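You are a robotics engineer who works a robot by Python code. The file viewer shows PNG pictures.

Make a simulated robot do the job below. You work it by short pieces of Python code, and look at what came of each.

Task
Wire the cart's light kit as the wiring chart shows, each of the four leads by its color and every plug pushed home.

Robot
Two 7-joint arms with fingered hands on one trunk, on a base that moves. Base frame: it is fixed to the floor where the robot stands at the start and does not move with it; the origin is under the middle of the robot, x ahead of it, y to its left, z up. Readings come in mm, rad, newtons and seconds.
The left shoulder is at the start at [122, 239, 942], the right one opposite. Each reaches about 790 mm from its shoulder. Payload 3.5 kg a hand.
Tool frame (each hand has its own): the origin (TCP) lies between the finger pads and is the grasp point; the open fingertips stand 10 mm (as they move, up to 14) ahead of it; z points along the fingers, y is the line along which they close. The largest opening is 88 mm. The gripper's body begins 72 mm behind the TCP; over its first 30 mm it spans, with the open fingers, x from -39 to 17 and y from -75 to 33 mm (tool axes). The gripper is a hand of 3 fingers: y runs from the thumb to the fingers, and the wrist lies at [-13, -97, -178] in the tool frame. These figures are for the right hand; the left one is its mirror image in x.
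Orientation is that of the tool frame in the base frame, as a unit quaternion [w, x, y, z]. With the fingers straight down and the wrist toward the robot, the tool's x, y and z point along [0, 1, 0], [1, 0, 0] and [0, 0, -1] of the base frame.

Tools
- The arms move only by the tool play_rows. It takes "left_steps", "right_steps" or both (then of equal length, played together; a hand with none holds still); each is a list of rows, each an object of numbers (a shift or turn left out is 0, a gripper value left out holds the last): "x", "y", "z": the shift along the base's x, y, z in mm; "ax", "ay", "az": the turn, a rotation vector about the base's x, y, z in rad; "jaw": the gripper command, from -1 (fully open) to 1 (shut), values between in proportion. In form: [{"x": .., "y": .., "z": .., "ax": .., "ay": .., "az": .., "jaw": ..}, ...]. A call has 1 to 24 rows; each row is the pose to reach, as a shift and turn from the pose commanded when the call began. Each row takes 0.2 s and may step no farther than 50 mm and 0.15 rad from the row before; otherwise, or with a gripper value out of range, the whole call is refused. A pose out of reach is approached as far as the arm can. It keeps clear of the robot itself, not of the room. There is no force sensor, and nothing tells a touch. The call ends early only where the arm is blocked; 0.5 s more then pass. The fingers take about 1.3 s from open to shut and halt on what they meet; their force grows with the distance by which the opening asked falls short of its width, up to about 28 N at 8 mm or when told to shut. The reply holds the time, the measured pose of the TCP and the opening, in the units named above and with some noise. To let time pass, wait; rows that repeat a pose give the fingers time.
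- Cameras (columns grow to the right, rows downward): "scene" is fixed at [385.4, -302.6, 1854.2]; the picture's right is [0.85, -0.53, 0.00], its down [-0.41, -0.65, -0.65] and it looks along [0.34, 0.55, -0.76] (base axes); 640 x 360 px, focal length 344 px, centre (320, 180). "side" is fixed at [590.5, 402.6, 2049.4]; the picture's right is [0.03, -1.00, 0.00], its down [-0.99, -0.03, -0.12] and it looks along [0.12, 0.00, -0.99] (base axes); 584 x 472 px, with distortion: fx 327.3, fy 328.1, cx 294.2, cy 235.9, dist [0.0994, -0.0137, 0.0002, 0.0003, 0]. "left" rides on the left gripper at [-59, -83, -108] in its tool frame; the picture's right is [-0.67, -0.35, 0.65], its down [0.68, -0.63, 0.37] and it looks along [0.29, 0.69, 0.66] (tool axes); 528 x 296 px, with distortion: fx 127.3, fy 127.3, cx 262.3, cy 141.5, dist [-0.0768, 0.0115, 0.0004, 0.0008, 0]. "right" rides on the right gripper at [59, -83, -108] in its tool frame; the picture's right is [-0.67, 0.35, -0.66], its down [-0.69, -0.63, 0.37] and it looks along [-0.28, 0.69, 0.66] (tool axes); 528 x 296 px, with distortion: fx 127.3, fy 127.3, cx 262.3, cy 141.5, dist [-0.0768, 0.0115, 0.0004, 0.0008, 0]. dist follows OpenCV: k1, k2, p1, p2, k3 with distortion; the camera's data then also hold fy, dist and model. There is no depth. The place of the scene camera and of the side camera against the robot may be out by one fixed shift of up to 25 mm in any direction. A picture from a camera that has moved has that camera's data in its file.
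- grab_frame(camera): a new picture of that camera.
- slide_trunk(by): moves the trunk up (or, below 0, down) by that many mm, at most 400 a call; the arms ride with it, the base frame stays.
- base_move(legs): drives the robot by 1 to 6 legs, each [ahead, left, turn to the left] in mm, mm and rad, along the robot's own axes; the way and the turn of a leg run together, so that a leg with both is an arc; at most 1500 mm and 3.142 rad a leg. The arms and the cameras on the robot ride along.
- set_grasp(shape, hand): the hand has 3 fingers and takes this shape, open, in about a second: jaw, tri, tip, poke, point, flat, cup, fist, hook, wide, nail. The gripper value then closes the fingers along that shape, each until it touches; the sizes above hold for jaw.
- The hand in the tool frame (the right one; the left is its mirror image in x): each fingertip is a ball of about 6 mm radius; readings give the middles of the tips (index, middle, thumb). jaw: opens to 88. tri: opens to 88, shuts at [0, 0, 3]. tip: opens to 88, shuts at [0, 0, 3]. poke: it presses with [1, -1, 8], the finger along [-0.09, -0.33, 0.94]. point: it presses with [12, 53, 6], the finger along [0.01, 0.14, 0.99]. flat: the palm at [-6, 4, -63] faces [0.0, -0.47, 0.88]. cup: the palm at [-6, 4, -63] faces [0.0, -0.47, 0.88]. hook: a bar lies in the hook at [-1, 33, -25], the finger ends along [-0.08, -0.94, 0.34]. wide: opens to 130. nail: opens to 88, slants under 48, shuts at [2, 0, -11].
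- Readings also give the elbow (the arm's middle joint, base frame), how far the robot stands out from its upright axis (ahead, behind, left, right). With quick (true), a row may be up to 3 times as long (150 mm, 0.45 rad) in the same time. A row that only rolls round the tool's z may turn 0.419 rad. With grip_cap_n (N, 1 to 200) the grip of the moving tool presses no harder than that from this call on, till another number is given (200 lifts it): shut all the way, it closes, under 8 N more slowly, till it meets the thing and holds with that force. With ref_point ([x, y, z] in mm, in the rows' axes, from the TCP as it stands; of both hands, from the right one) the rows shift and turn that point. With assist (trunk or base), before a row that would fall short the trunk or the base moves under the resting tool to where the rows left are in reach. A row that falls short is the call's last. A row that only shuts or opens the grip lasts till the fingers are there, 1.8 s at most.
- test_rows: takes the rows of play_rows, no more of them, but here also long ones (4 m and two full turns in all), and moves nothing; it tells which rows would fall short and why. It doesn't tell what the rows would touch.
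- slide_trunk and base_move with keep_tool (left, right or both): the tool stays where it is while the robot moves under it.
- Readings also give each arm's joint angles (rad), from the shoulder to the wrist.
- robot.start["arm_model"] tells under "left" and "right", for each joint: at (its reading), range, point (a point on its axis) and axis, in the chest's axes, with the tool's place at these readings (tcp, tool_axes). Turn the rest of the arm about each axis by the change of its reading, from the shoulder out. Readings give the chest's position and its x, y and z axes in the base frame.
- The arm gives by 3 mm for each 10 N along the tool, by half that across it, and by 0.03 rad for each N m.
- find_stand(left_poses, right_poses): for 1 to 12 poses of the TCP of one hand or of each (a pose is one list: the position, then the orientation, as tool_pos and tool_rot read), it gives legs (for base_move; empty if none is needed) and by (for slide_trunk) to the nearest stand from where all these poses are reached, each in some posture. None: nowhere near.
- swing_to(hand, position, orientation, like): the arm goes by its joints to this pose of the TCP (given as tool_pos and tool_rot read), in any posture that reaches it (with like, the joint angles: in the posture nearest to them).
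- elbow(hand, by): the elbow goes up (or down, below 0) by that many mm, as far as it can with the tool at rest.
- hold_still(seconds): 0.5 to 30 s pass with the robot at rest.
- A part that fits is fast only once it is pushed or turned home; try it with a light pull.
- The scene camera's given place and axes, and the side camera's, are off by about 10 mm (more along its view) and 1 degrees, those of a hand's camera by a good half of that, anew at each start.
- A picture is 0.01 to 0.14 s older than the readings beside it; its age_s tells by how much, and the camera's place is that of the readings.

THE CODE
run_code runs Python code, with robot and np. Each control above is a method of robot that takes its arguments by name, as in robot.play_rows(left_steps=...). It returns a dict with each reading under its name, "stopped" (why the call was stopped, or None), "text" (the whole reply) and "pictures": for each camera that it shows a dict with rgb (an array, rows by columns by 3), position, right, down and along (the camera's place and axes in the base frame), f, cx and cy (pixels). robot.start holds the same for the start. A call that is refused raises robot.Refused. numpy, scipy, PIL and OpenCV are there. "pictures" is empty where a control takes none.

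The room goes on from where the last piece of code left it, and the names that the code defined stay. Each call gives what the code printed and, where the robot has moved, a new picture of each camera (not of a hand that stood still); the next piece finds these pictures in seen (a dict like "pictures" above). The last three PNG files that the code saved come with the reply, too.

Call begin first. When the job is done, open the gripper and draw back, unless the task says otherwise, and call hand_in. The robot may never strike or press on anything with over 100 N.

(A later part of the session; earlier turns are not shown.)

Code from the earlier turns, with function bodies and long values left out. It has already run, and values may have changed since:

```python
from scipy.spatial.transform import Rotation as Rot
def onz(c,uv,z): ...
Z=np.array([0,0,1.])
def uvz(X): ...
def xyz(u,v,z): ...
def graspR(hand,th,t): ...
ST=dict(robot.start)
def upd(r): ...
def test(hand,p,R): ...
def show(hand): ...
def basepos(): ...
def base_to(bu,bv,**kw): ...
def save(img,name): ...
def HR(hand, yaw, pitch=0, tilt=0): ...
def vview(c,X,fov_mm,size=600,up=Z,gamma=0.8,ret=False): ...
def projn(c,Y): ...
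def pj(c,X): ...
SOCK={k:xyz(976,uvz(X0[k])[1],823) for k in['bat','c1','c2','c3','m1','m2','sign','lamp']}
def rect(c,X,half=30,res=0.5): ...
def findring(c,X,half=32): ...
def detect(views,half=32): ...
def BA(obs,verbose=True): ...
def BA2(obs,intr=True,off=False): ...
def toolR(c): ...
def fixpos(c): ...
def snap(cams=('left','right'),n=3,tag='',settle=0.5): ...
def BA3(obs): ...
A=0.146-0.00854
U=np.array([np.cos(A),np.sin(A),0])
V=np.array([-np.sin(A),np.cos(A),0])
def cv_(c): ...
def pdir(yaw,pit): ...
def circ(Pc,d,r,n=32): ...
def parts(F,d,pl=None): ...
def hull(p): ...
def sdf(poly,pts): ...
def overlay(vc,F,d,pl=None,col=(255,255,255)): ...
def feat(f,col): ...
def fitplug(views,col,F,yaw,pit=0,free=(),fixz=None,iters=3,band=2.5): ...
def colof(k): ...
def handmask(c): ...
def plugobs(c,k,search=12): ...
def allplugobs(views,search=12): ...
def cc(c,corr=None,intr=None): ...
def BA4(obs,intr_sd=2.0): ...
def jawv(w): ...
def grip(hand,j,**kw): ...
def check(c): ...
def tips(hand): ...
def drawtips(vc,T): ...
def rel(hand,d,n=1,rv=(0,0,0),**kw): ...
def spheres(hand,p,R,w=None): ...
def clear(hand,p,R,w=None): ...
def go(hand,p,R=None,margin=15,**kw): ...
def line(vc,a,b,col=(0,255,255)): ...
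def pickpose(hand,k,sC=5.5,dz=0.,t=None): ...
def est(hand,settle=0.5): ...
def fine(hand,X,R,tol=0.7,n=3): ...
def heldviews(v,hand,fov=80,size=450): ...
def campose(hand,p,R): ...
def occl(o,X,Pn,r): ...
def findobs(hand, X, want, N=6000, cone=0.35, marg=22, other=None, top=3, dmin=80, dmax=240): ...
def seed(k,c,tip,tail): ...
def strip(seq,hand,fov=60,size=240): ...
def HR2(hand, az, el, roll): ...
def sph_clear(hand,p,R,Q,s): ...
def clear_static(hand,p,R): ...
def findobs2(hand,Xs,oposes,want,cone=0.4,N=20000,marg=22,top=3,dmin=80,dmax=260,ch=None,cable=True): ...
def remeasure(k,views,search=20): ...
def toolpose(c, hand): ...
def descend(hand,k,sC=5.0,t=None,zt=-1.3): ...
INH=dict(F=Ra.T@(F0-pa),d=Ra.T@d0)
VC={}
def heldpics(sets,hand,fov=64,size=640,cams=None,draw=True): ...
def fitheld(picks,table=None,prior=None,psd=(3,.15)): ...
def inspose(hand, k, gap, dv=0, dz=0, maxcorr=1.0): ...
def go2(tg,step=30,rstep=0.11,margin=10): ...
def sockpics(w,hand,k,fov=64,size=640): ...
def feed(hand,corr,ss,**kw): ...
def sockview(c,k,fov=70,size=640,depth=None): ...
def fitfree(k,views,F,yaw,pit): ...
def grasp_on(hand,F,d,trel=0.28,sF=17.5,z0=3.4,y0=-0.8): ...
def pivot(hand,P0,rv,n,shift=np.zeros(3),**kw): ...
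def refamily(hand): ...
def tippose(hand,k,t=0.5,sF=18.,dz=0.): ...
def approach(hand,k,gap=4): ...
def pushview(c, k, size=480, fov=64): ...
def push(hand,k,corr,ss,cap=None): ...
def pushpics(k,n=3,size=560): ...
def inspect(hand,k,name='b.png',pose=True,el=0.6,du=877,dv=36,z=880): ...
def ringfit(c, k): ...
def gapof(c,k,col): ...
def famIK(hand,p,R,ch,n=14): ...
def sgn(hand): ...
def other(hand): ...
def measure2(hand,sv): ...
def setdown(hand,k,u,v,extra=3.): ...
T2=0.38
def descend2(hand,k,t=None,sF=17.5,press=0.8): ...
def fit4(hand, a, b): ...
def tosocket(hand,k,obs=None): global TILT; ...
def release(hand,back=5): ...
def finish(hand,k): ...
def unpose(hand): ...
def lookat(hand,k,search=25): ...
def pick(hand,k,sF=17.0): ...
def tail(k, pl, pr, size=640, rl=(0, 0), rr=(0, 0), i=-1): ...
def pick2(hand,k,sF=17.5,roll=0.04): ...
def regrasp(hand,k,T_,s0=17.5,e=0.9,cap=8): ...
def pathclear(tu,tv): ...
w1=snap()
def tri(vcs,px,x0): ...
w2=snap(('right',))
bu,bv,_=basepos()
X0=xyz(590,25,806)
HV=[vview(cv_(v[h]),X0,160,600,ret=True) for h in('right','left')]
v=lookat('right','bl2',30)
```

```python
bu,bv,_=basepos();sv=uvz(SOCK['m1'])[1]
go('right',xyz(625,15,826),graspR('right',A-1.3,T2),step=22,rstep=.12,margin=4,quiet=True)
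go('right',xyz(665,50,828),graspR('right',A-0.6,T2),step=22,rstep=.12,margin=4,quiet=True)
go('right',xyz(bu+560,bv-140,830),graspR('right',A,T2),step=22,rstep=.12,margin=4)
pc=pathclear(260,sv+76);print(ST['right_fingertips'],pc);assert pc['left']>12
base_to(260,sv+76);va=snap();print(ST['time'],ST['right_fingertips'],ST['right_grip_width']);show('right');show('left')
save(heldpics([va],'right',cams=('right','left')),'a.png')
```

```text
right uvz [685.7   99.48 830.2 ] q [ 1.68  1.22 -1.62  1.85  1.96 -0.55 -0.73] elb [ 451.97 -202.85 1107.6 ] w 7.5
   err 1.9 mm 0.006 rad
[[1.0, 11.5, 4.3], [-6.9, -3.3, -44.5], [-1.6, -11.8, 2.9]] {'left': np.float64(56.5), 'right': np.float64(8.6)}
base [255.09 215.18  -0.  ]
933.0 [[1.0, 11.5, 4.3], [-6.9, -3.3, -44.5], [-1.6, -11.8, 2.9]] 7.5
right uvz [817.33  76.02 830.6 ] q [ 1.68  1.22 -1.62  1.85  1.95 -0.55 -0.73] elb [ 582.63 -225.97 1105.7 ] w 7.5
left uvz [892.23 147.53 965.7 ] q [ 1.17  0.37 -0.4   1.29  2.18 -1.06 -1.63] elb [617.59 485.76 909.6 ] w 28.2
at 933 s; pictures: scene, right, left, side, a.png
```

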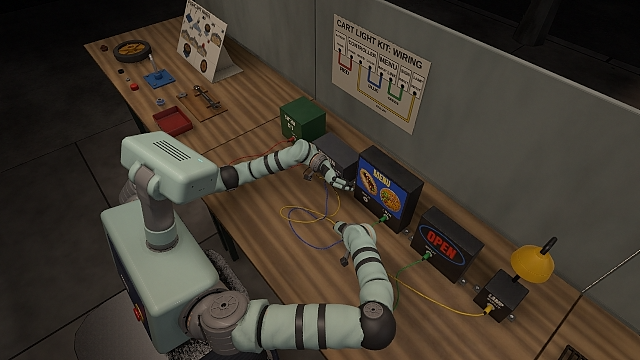

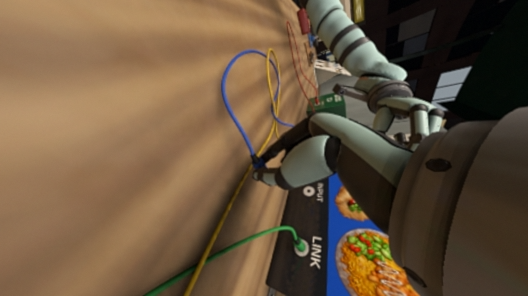

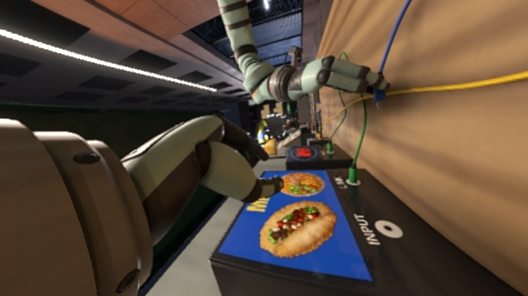

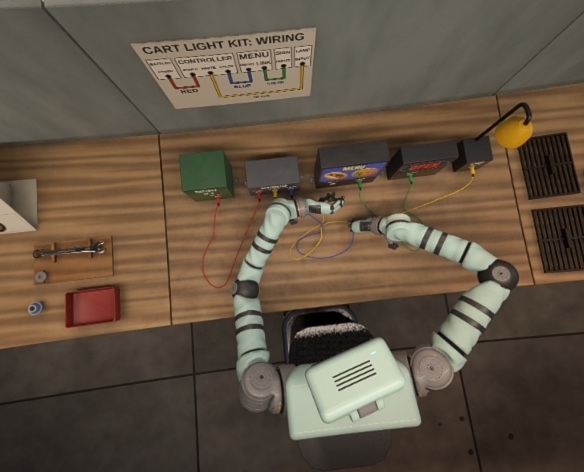

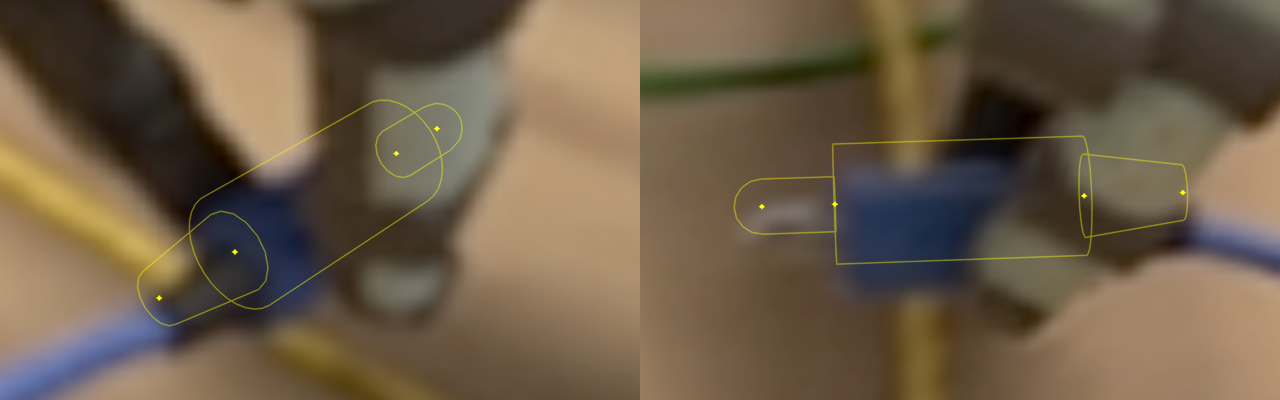

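```python
vl=VC[(0,'left')][0];vr=VC[(0,'right')][0]
for q in[(258,40),(262,140),(278,310),(282,390)]: print('L',uvz(onz(vl,q,804)))
for q in[(20,175),(150,258),(310,358),(390,395)]: print('R',uvz(onz(vr,q,804)))
p,R=toolpose(va,'right');print(uvz(p),uvz(p+R@INH['F']))
```

```text
L [823.42 -23.9  804.  ]
L [824.75   9.76 804.  ]
L [825.49  54.61 804.  ]
L [826.14  71.7  804.  ]
R [832.51 136.1  804.  ]
R [829.26 107.88 804.  ]
R [826.28  79.51 804.  ]
R [826.75  68.62 804.  ]
[817.41  75.21 830.91] [834.91  74.86 828.14]
at 933 s; pictures: none, as the robot has not moved
```

```python
R=graspR('right',A,T2)
go('right',xyz(837.5,80,820),R,step=15,margin=2,quiet=True);p,_=est('right',0.3)
rel('right',xyz(837.5,80,811.0)-p,3);p,_=est('right',0.3);print(uvz(p),[round(uvz(t)[2],1) for t in tips('right')])
w1=snap();grip('right',jawv(19));w2=snap()
save(heldpics([w1,w2],'right',cams=('right','left')),'a.png')
```

```text
Traceback (most recent call last):
  File "code173", line 2, in <module>
    go('right',xyz(837.5,80,820),R,step=15,margin=2,quiet=True);p,_=est('right',0.3)
                                                                    ~~~^^^^^^^^^^^^^
  File "code34", line 3, in est
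    if settle: upd(robot.hold_still(seconds=settle))
                   ~~~~~~~~~~~~~~~~^^^^^^^^^^^^^^^^
Refused: 0.3 is not a number from 0.5 to 30
at 934 s; pictures: scene, right, side
```

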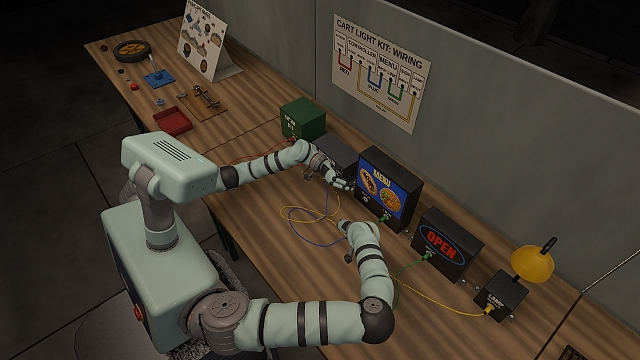

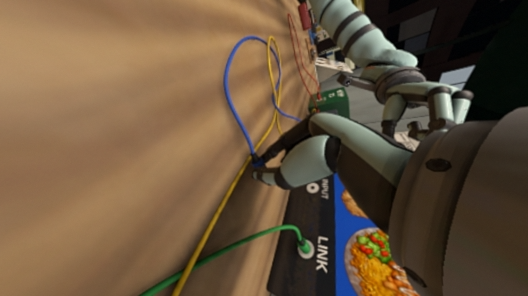

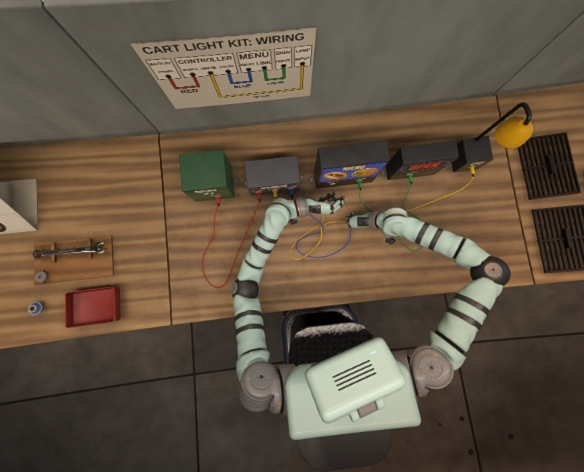

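```python
p,_=est('right',0);print(uvz(p))
rel('right',xyz(837.5,80,811.0)-p,3);p,_=est('right');print(uvz(p),[round(uvz(t)[2],1) for t in tips('right')])
w1=snap();grip('right',jawv(19));w2=snap()
save(heldpics([w1,w2],'right',cams=('right','left')),'a.png')
```

```text
[837.25  78.35 819.66]
[838.23  79.34 811.4 ] [np.float64(806.3), np.float64(854.5), np.float64(807.7)]
right w 20.5 [[0.7, 17.9, 3.0], [-6.9, -3.3, -44.5], [0.3, -16.9, 3.1]]
at 938 s; pictures: scene, right, side, a.png
```

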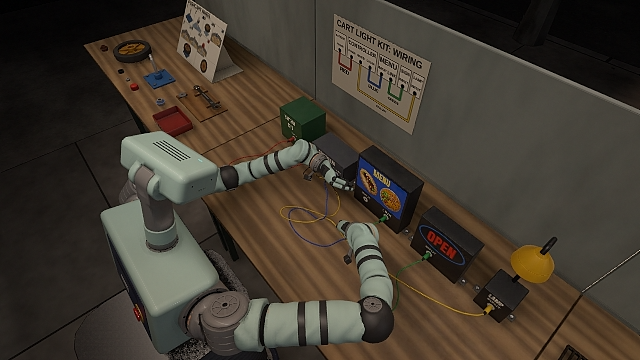

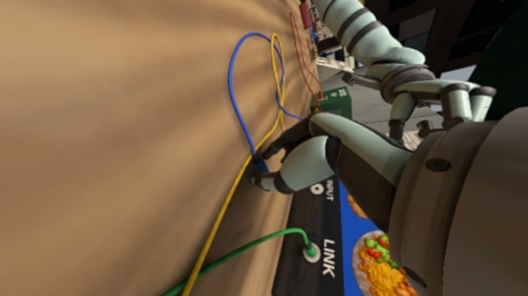

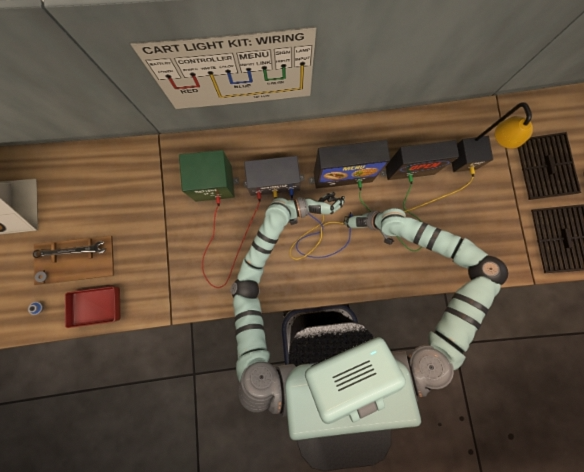

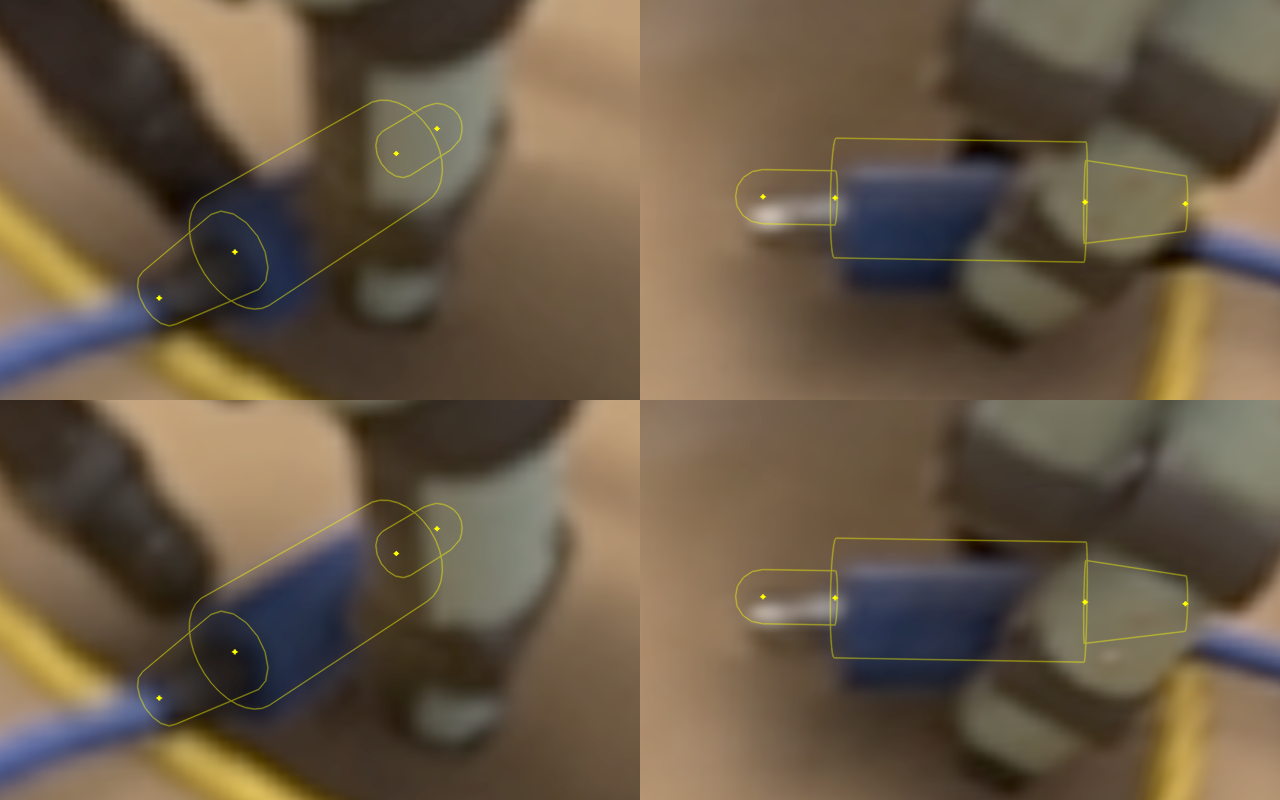

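```python
grip('right',1.0,grip_cap_n=2.6);rel('right',7*Z,2);rel('right',7*Z*0-8*U,2);p,_=est('right')
rel('right',xyz(830.0,79.3,811.0)-p,3);p,_=est('right');print(uvz(p),[round(uvz(t)[2],1) for t in tips('right')])
grip('right',jawv(18));w1=snap()
grip('right',1.0,grip_cap_n=2.2);upd(robot.hold_still(seconds=0.5));w2=snap();print(ST['right_fingertips'],ST['right_grip_width'])
save(heldpics([w1,w2],'right',cams=('right','left')),'a.png')
```

```text
right w 8.9 [[0.1, 10.9, 3.3], [-7.7, -2.8, -42.5], [-0.1, -10.4, 2.3]]
[830.52  78.88 811.66] [np.float64(808.0), np.float64(853.9), np.float64(809.1)]
right w 17.6 [[0.0, 14.0, 3.7], [-7.4, -4.1, -39.0], [0.1, -15.7, 2.5]]
right w 13.1 [[-0.8, 12.0, 2.1], [-7.3, -2.6, -43.4], [0.1, -11.0, 1.6]]
[[-0.8, 12.0, 2.1], [-7.3, -2.6, -43.4], [0.1, -11.0, 1.6]] 13.1
at 947 s; pictures: scene, right, side, a.png
```

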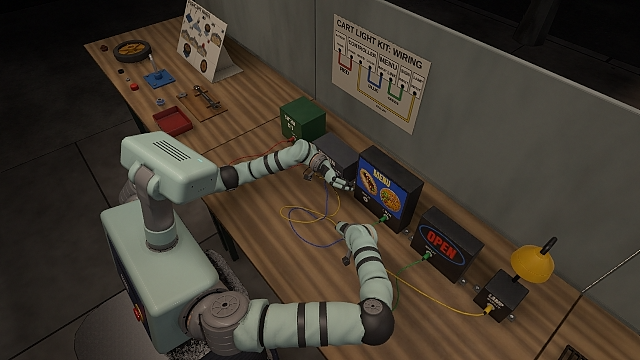

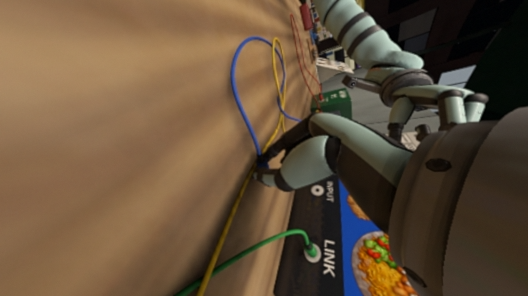

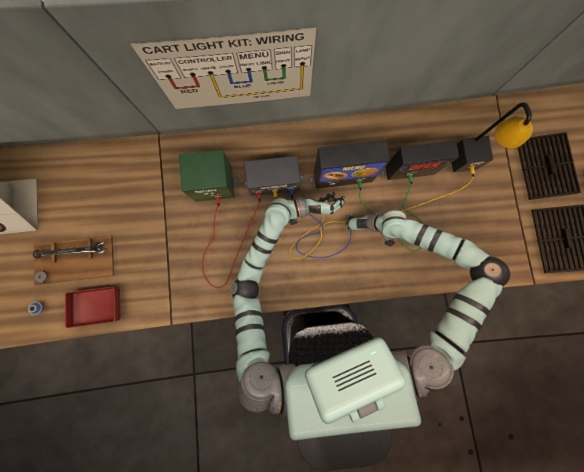

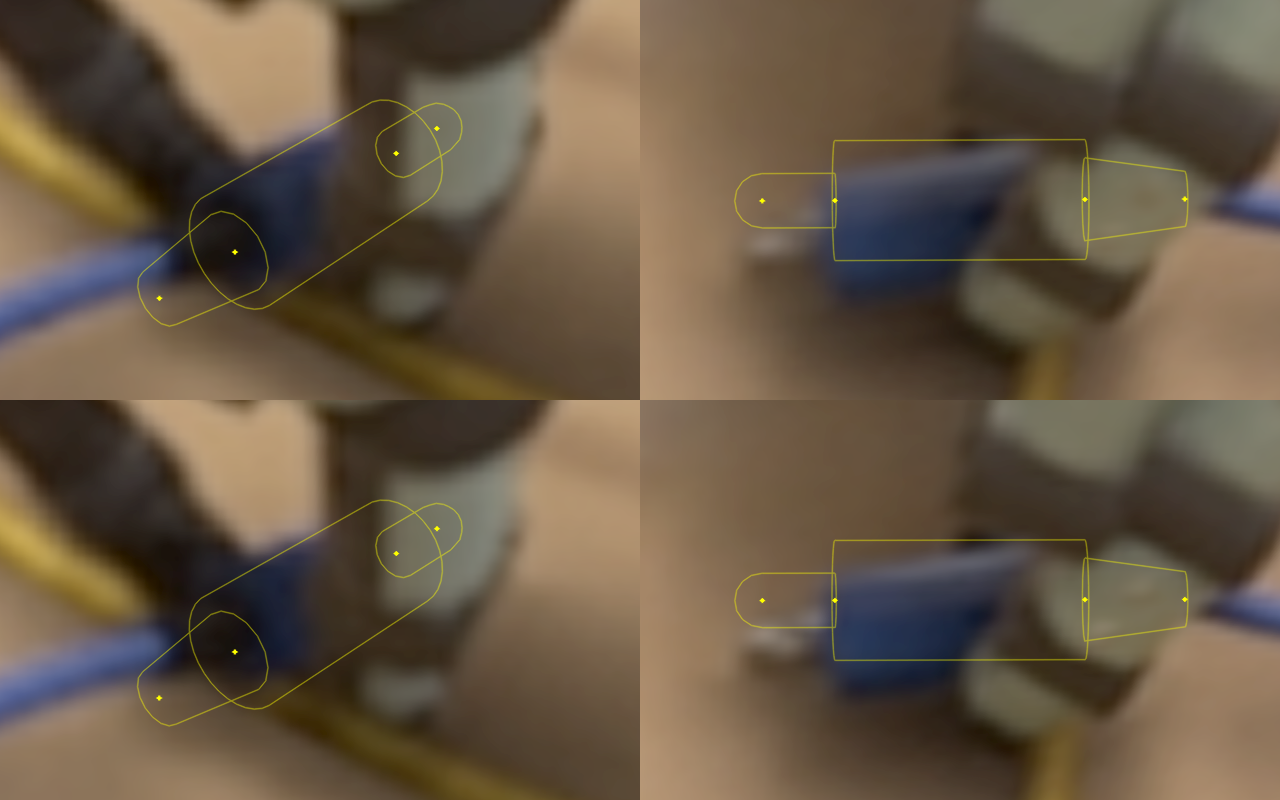

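```python
grip('right',jawv(18));p,R=est('right',0)
Rn=graspR('right',A,T2-0.16);rv=Rot.from_matrix(Rn@R.T).as_rotvec()
rel('right',2.2*Z+0.8*U,2,rv);p,R=est('right');print(uvz(p),[round(uvz(t)[2],1) for t in tips('right')])
grip('right',1.0,grip_cap_n=2.2);upd(robot.hold_still(seconds=0.5));w1=snap();print(ST['right_fingertips'],ST['right_grip_width'])
rel('right',12*Z,3,-rv,grip_cap_n=2.8);w2=snap();print(ST['right_fingertips'],ST['right_grip_width'])
save(heldpics([w1,w2],'right',cams=('right','left')),'a.png')
```

```text
right w 17.8 [[0.9, 14.3, 2.9], [-6.5, -4.0, -40.3], [0.5, -15.9, 1.8]]
[832.45  78.22 812.74] [np.float64(809.3), np.float64(853.3), np.float64(810.7)]
right w 12.2 [[-0.4, 12.0, 2.3], [-6.6, -2.8, -40.4], [0.0, -11.3, 2.0]]
[[1.4, 11.2, 2.8], [-7.0, -3.2, -43.2], [0.0, -11.3, 2.0]] 10.9
[[-0.2, 11.1, 3.0], [-6.9, -2.4, -43.8], [0.0, -11.3, 2.0]] 11.0
at 954 s; pictures: scene, right, side, a.png
```

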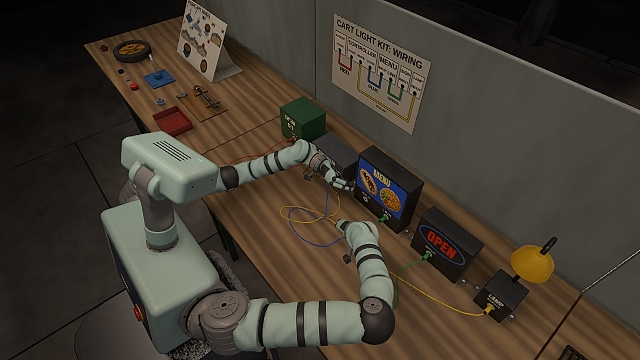

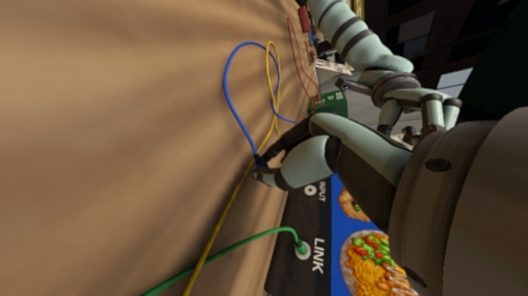

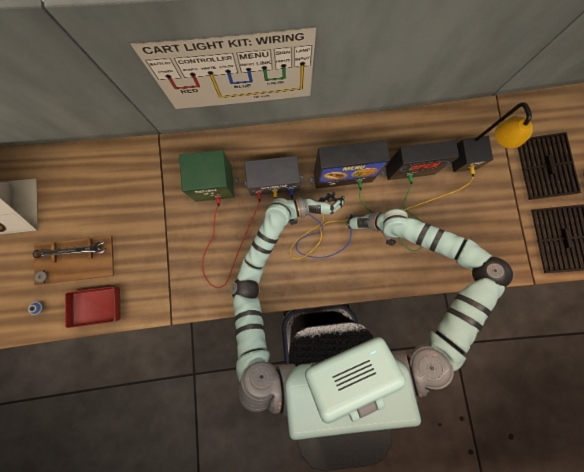

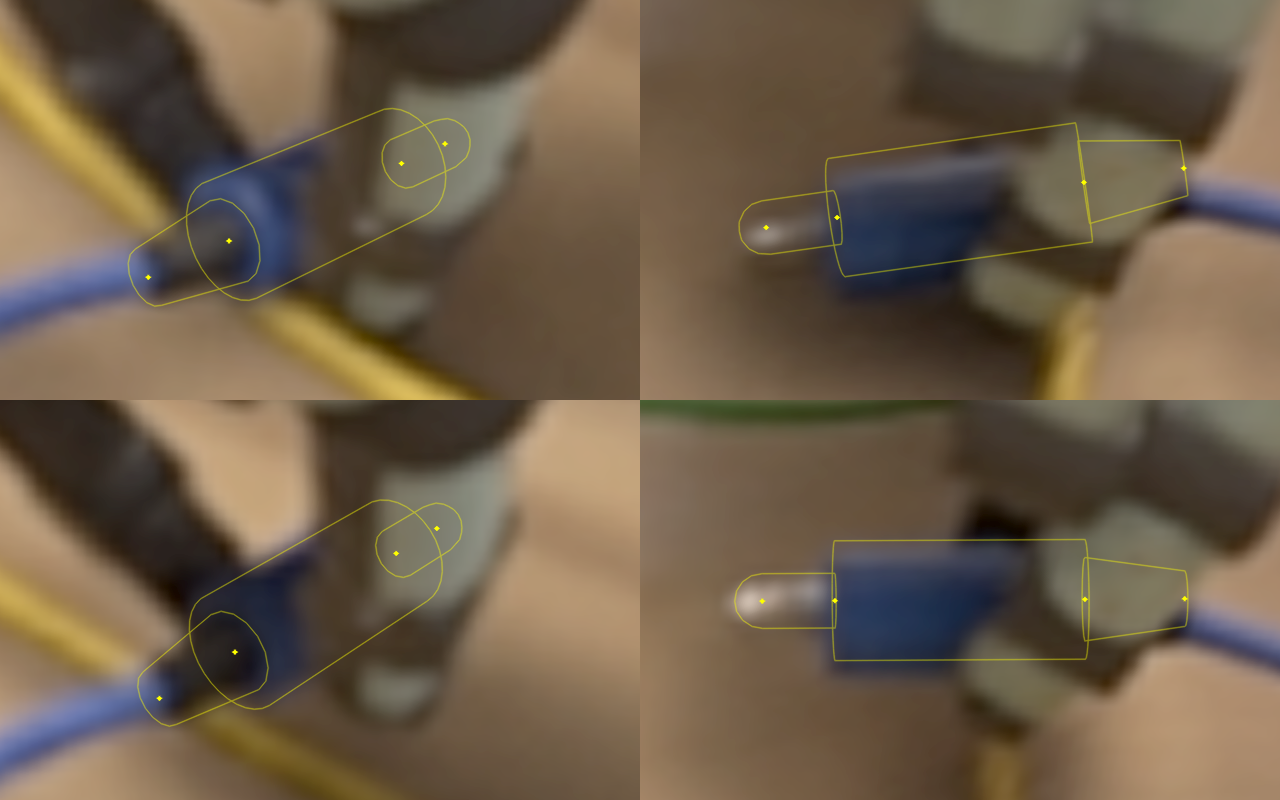

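```python
va,vb=measure2('right',sv)
```

```text
956.8 11.0 [[-0.2, 11.1, 3.0], [-6.9, -2.4, -43.8], [0.0, -11.3, 2.0]]
right uvz [794.71 128.52 854.6 ] q [ 1.6   1.07 -1.4   1.71  2.42 -0.97 -1.24] elb [ 606.76 -196.8  1081.  ] w 11.0
left uvz [893.96 147.6  965.1 ] q [ 1.17  0.37 -0.4   1.28  2.18 -1.06 -1.64] elb [620.01 487.24 912.9 ] w 28.2
at 957 s; pictures: scene, right, side, a.png
```

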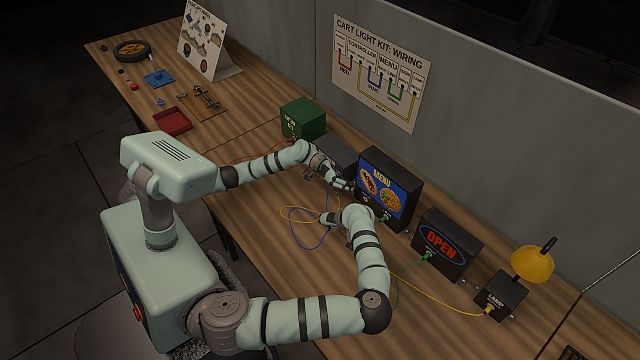

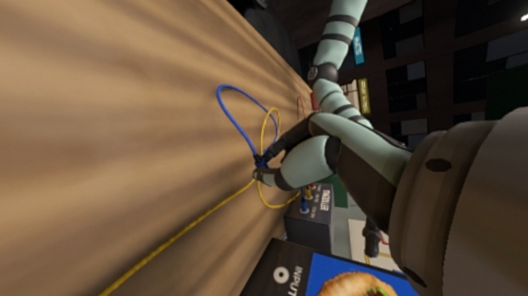

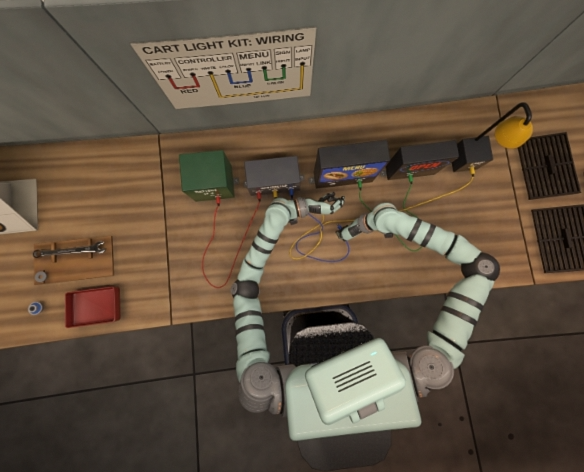

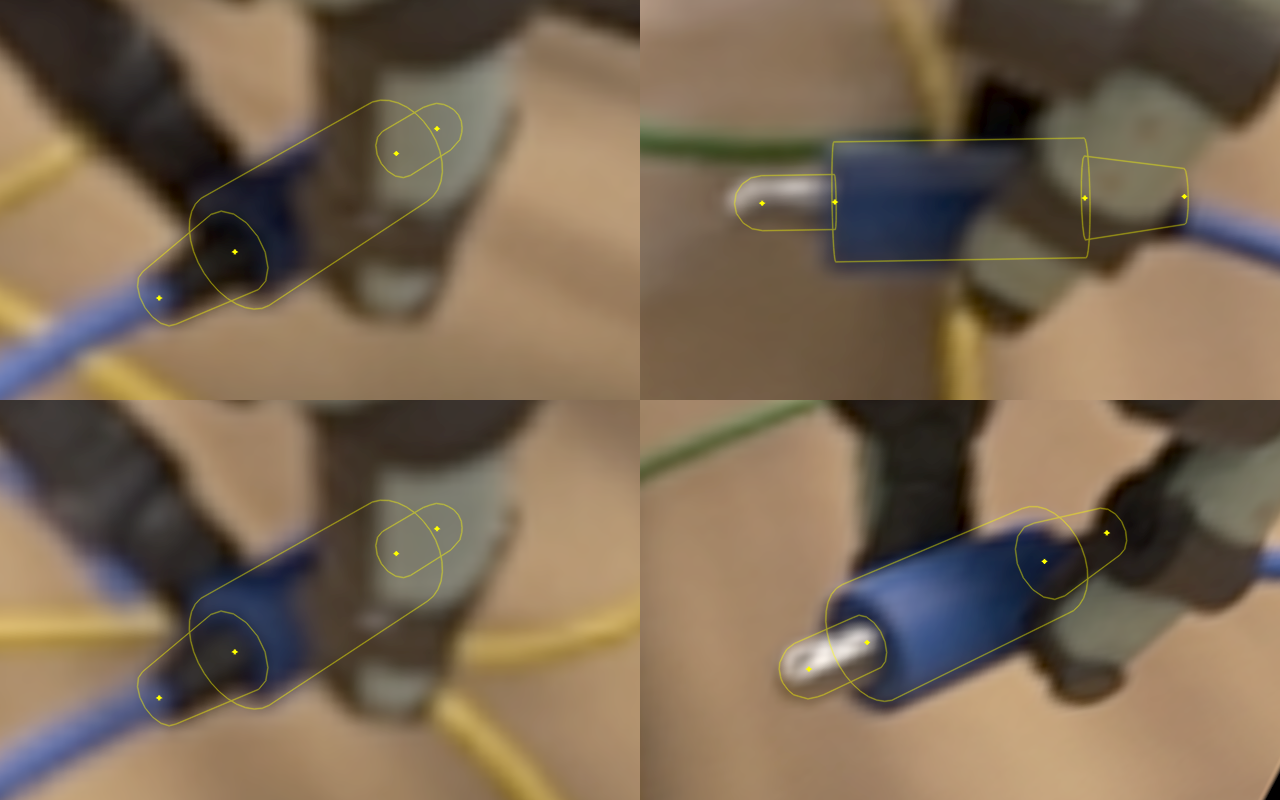

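```python
fit4('right',[(170,293),(238,246),(752,200),(828,203),(1180,215)],[(168,694),(238,648),(808,668),(866,650)])
Xi,Ri=inspose('right','m1',-14);Pn,r=spheres('right',Xi,Ri);g=970-Pn@U-r;i=np.argsort(g)[:6];print(np.c_[g[i],r[i],Pn[i,2]].T)
assert g[Pn[:,2]>880].min()>0
tosocket('right','m1');print(ST['right_fingertips'])
```

```text
F [-16.23   0.62   9.07] d [-0.941, 0.011, 0.338] sd [0.34 0.56 0.32 0.02 0.02] res [-0.74  0.57 -0.17  0.36 -0.14  0.27 -0.57 -0.14 -0.59 -1.01 -0.54  0.46 -0.17  0.14 -0.1   0.34 -0.05 -0.78 -0.34  0.31 -0.    0.24 -0.08]
[[ -1.3    1.14   5.67   6.8    7.44   7.82]
 [  6.    10.    14.    40.     6.    14.  ]
 [848.51 875.87 937.68 975.06 845.47 941.46]]
[916.68 138.96 848.29] [-0.    0.04 -0.01]
left uvz [857.04 222.97 950.3 ] q [ 1.14  0.5  -0.33  1.28  2.48 -1.66 -2.02] elb [612.81 529.32 923.8 ] w 28.2
right uvz [836.04 111.29 851.3 ] q [ 1.76  1.1  -1.63  1.74  2.03 -0.61 -0.65] elb [ 609.77 -193.99 1118.9 ] w 11.0
right uvz [922.39 142.25 849.  ] q [ 1.71  0.83 -1.5   1.26  2.27 -0.82 -0.89] elb [ 643.96 -128.55 1079.9 ] w 11.0
   err 4.3 mm 0.004 rad
962.3 11.0
right uvz [936.41 139.2  848.6 ] q [ 1.69  0.79 -1.47  1.16  2.31 -0.87 -0.94] elb [ 651.31 -120.69 1073.1 ] w 11.0
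tip-socket [-5.28 -1.    0.22] dir [ 1. -0.  0.]
[[-0.2, 11.1, 3.0], [-6.9, -2.4, -43.8], [0.0, -11.3, 2.0]]
at 962 s; pictures: scene, right, left, side, a.png
```

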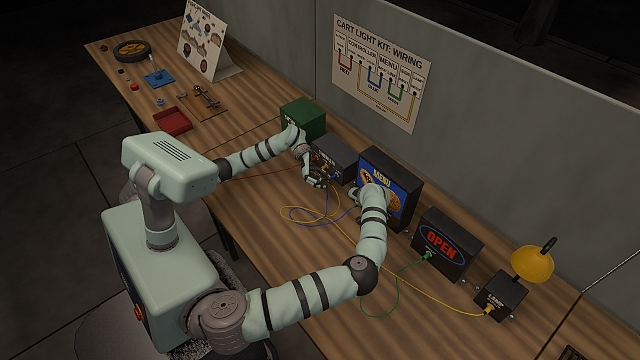

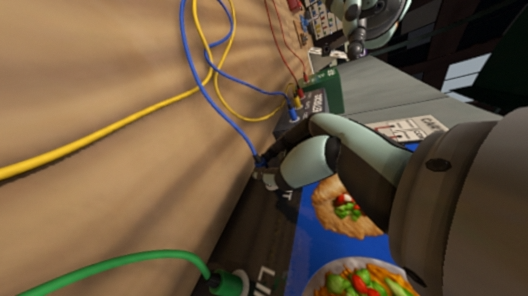

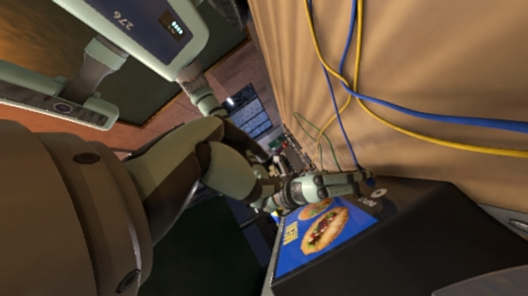

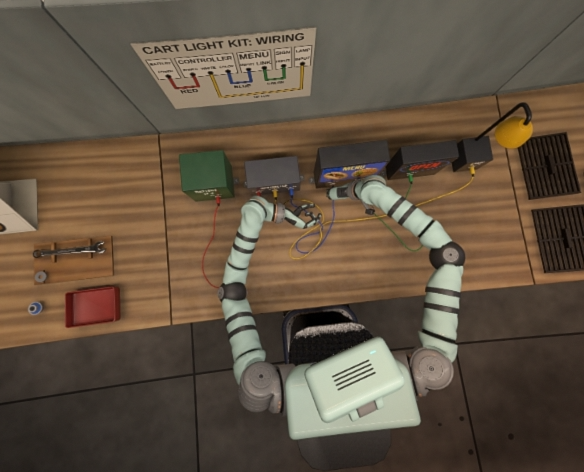

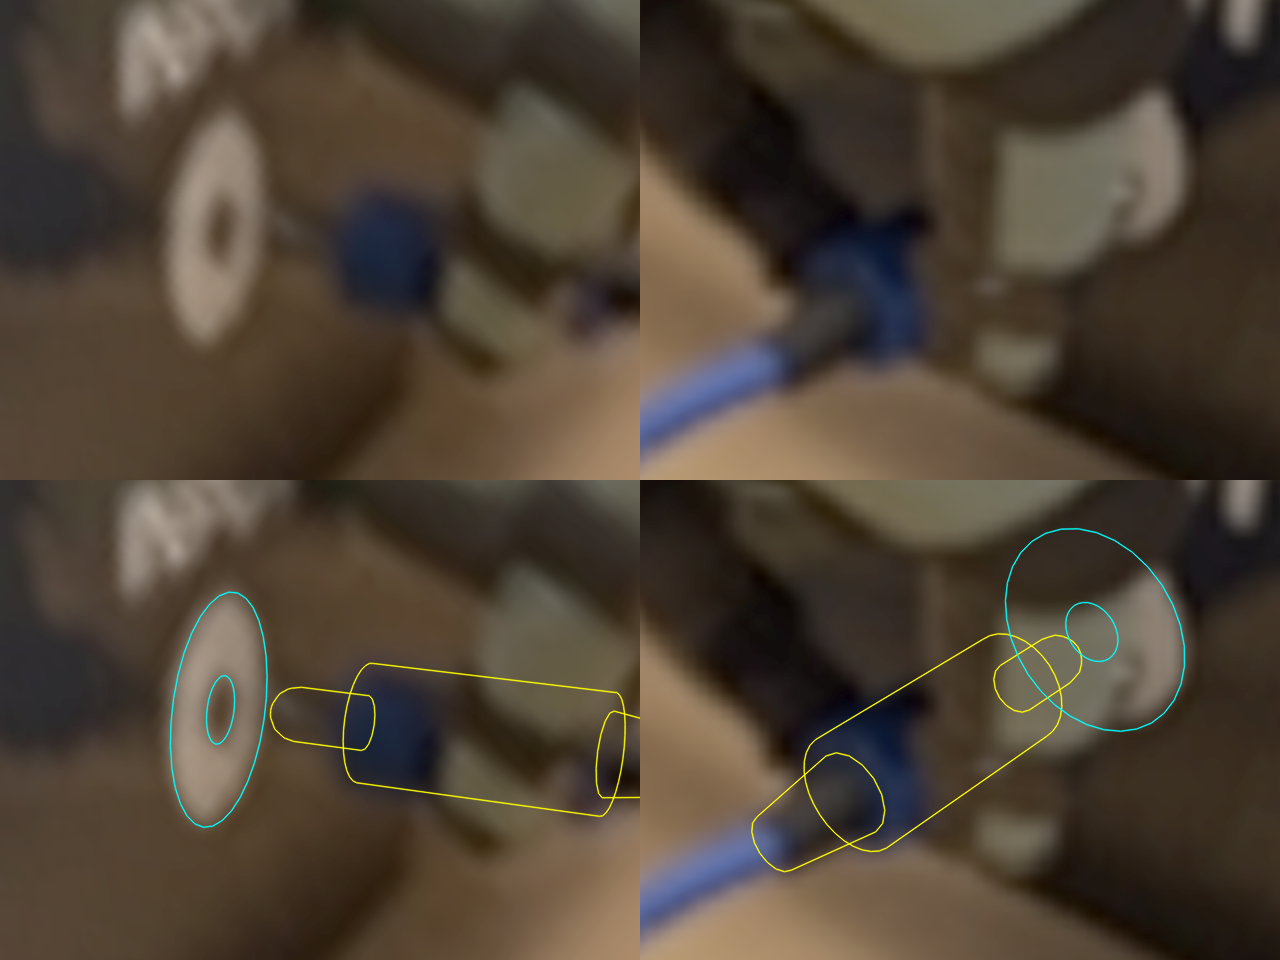

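```python
push('right','m1',0.9*V+0.3*Z,(0,0,3,6,8,9),cap=4)
pushpics('m1',1,640)
```

```text
t 964.1 cum 9 tip [ 2.33  0.29 -0.23] w 11.0 [1.2, 10.7, 3.5] [0.7, -9.7, 2.2] chest 52.5
at 964 s; pictures: scene, right, side, a.png
```

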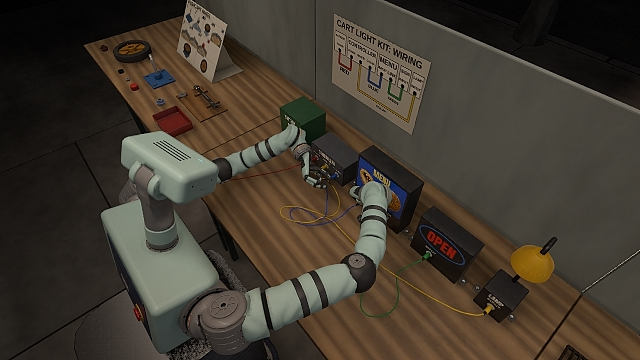

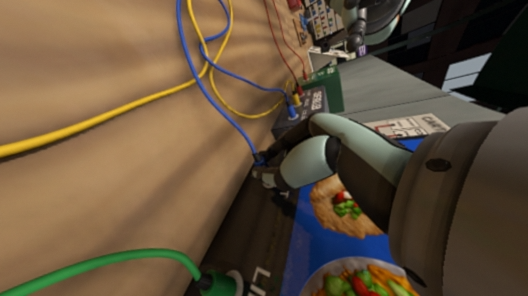

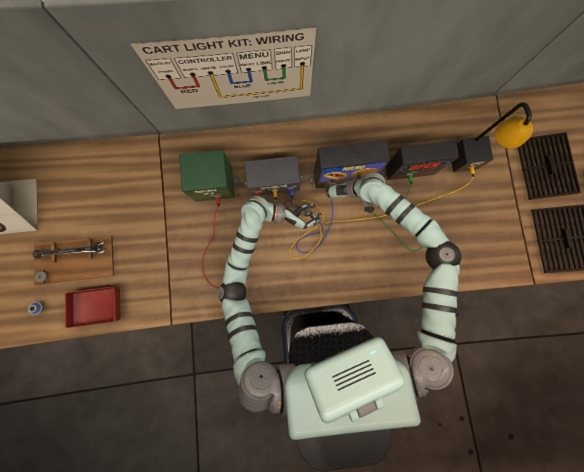

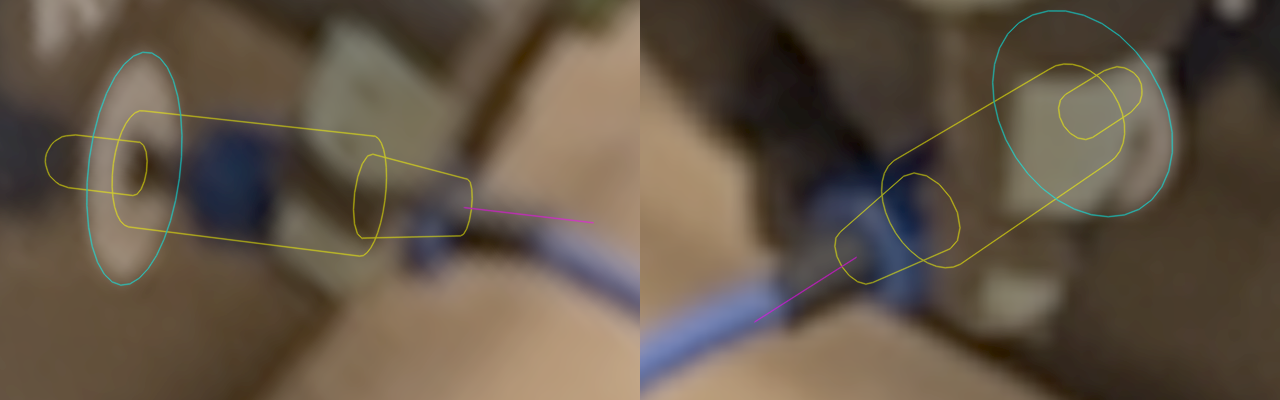

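```python
T_=tail('m1',(538,235),(140,305),rl=(-2,0),rr=(0,-6))
corr=-(T_[1]*V)*0.6-0.5*V-0.45*T_[2]*Z-0.2*Z;print(uvz(corr))
push('right','m1',corr,(0,1.5,3.5),cap=10);pushpics('m1',1,640)
```

```text
tail uvz [-43.4   1.3  -1.7] res [ 3.  3.  2. -3.]
[-0.   -1.29  0.57]
t 965.5 cum 12.5 tip [ 5.14 -1.45  0.56] w 9.7 [1.3, 10.0, 2.3] [0.7, -9.7, 2.2] chest 51.2
at 965 s; pictures: scene, right, side, a.png
```

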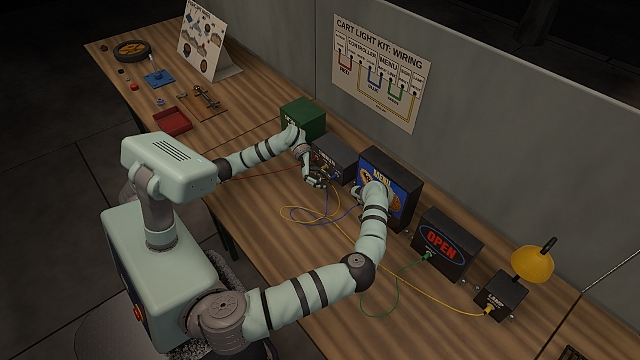

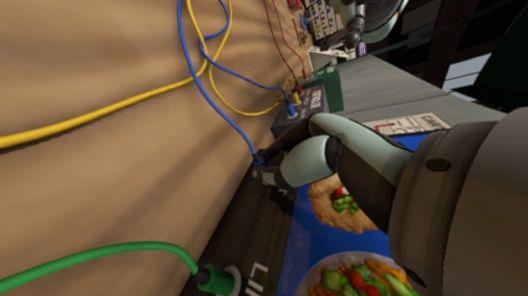

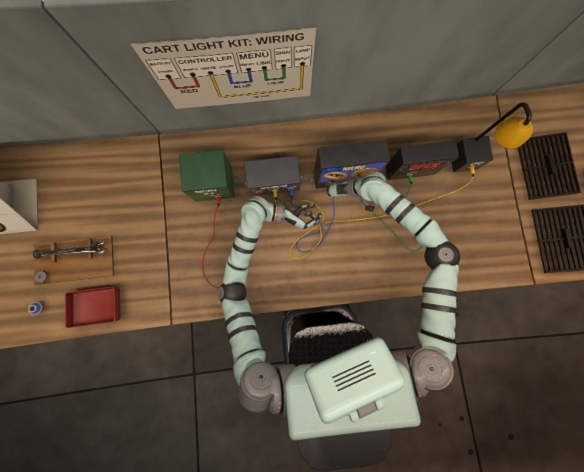

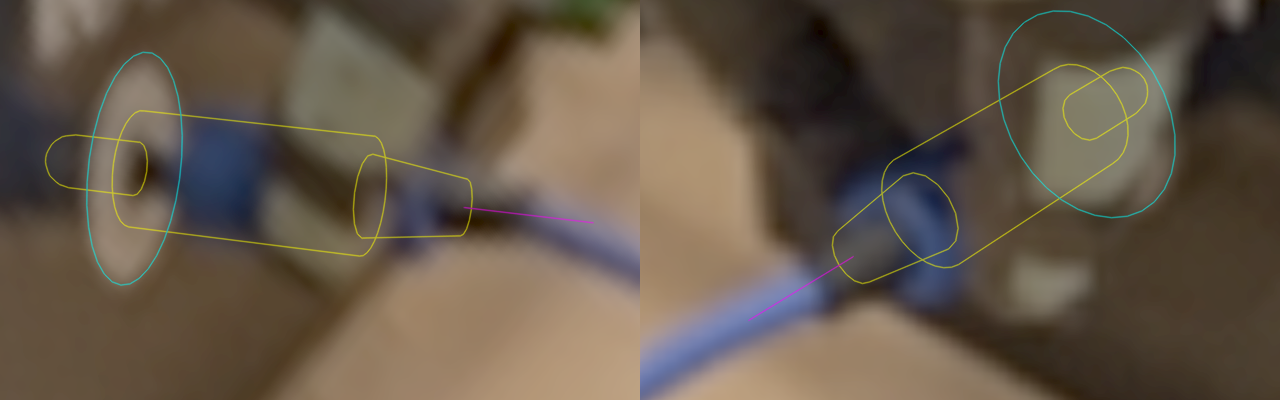

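```python
T_=tail('m1',(524,207),(183,285),rl=(-2,0),rr=(0,-4))
corr=-(T_[1]*V)*0.4-0.5*V-0.4*T_[2]*Z-0.3*Z;print(uvz(corr))
push('right','m1',corr,(1,2.3,3.5),cap=16);pushpics('m1',1,640)
```

```text
tail uvz [-40.7  -1.9   0.2] res [-1. -1. -1.  1.]
[ 0.    0.24 -0.37]
t 966.9 cum 16.0 tip [ 7.53 -0.91 -0.66] w 9.4 [2.7, 10.2, 2.9] [1.1, -8.7, 1.6] chest 51.0
at 967 s; pictures: scene, side, a.png
```

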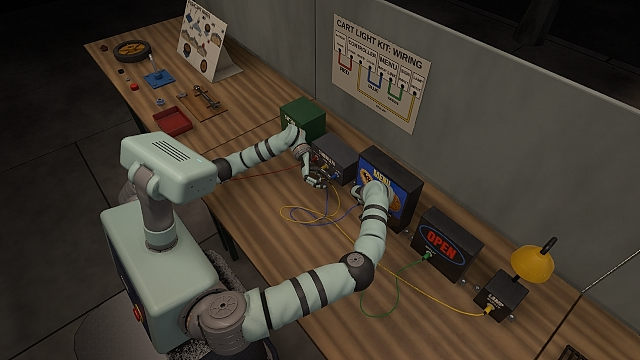

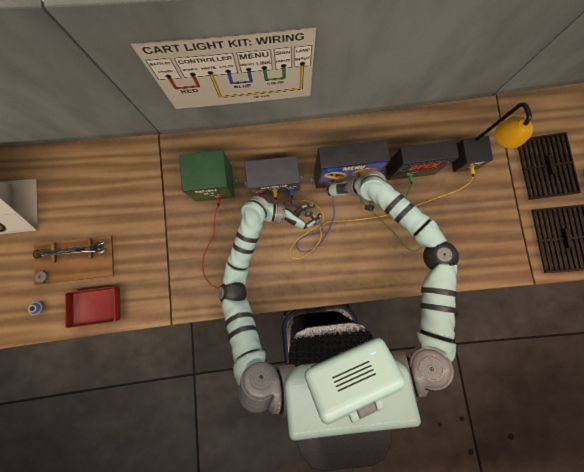

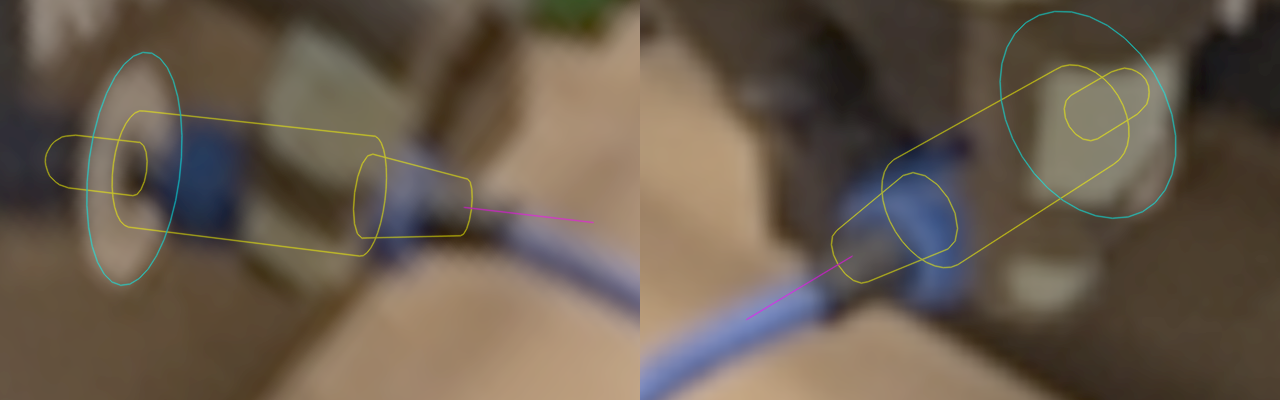

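```python
T_=tail('m1',(497,230),(183,290),rl=(-8,6),rr=(0,-4))
corr=-(T_[1]*V)*0.4-0.5*V-0.25*T_[2]*Z-0.2*Z;print(uvz(corr))
push('right','m1',corr,(2,4),cap=22);pushpics('m1',1,640)
```

```text
tail uvz [-39.2  -0.6  -1.6] res [ 1.  1.  1. -2.]
[ 0.   -0.26  0.2 ]
t 968.2 cum 20.0 tip [10.41 -1.01 -0.06] w 8.7 [1.0, 9.7, 3.7] [1.6, -9.2, 2.5] chest 50.2
at 968 s; pictures: scene, right, side, a.png
```

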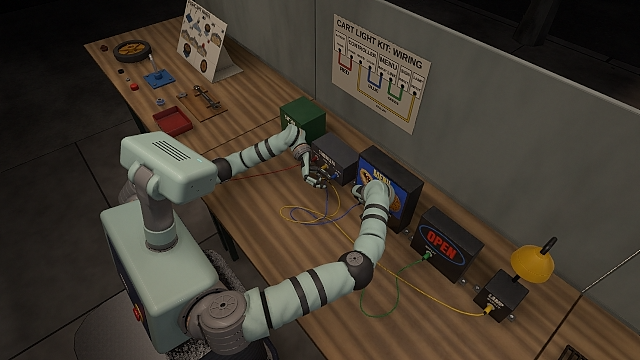

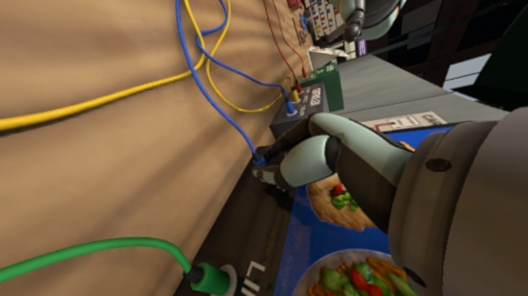

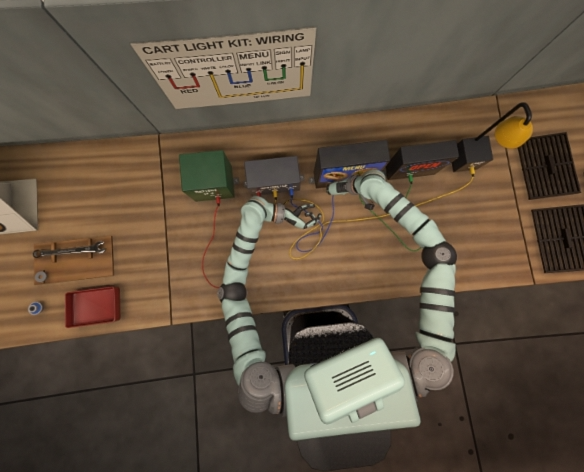

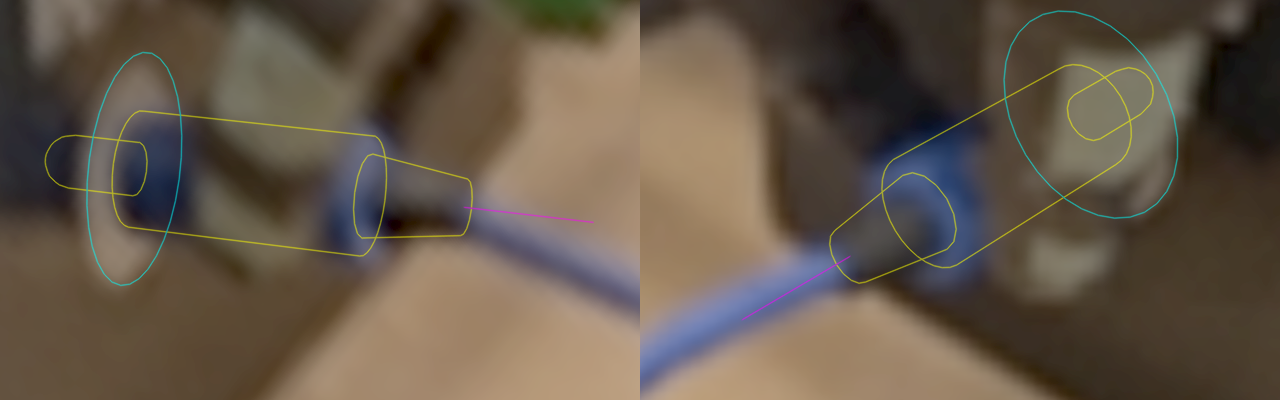

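```python
push('right','m1',0*Z,(1.3,2.6),cap=23)
finish('right','m1')
```

```text
t 969.4 cum 22.6 tip [11.68 -0.36 -0.4 ] w 9.0 [1.3, 10.2, 3.9] [2.3, -8.5, 2.4] chest 49.8
right w 22.1 [[-0.2, 17.4, 2.9], [-8.2, -3.3, -40.1], [-0.2, -18.7, 2.1]]
right uvz [832.24   6.52 930.5 ] q [ 2.1   1.41 -1.87  1.95  1.78 -0.69  0.09] elb [ 537.33 -241.1  1184.7 ] w 22.1
   err 3.1 mm 0.002 rad
left uvz [878.63 101.76 879.7 ] q [ 1.49  0.18 -0.54  0.7   2.24 -1.75 -2.21] elb [648.17 400.36 984.3 ] w 28.2
   err 2.3 mm 0.007 rad
cam [-50.39 101.21  62.1 ]
m1 ring shift [ 0.86 -0.09] 46 -1.06 edges [-35.96 -25.23   2.82] cam [-57.82  96.47  62.62]
at 977 s; pictures: scene, right, left, side, a.png, b.png
```

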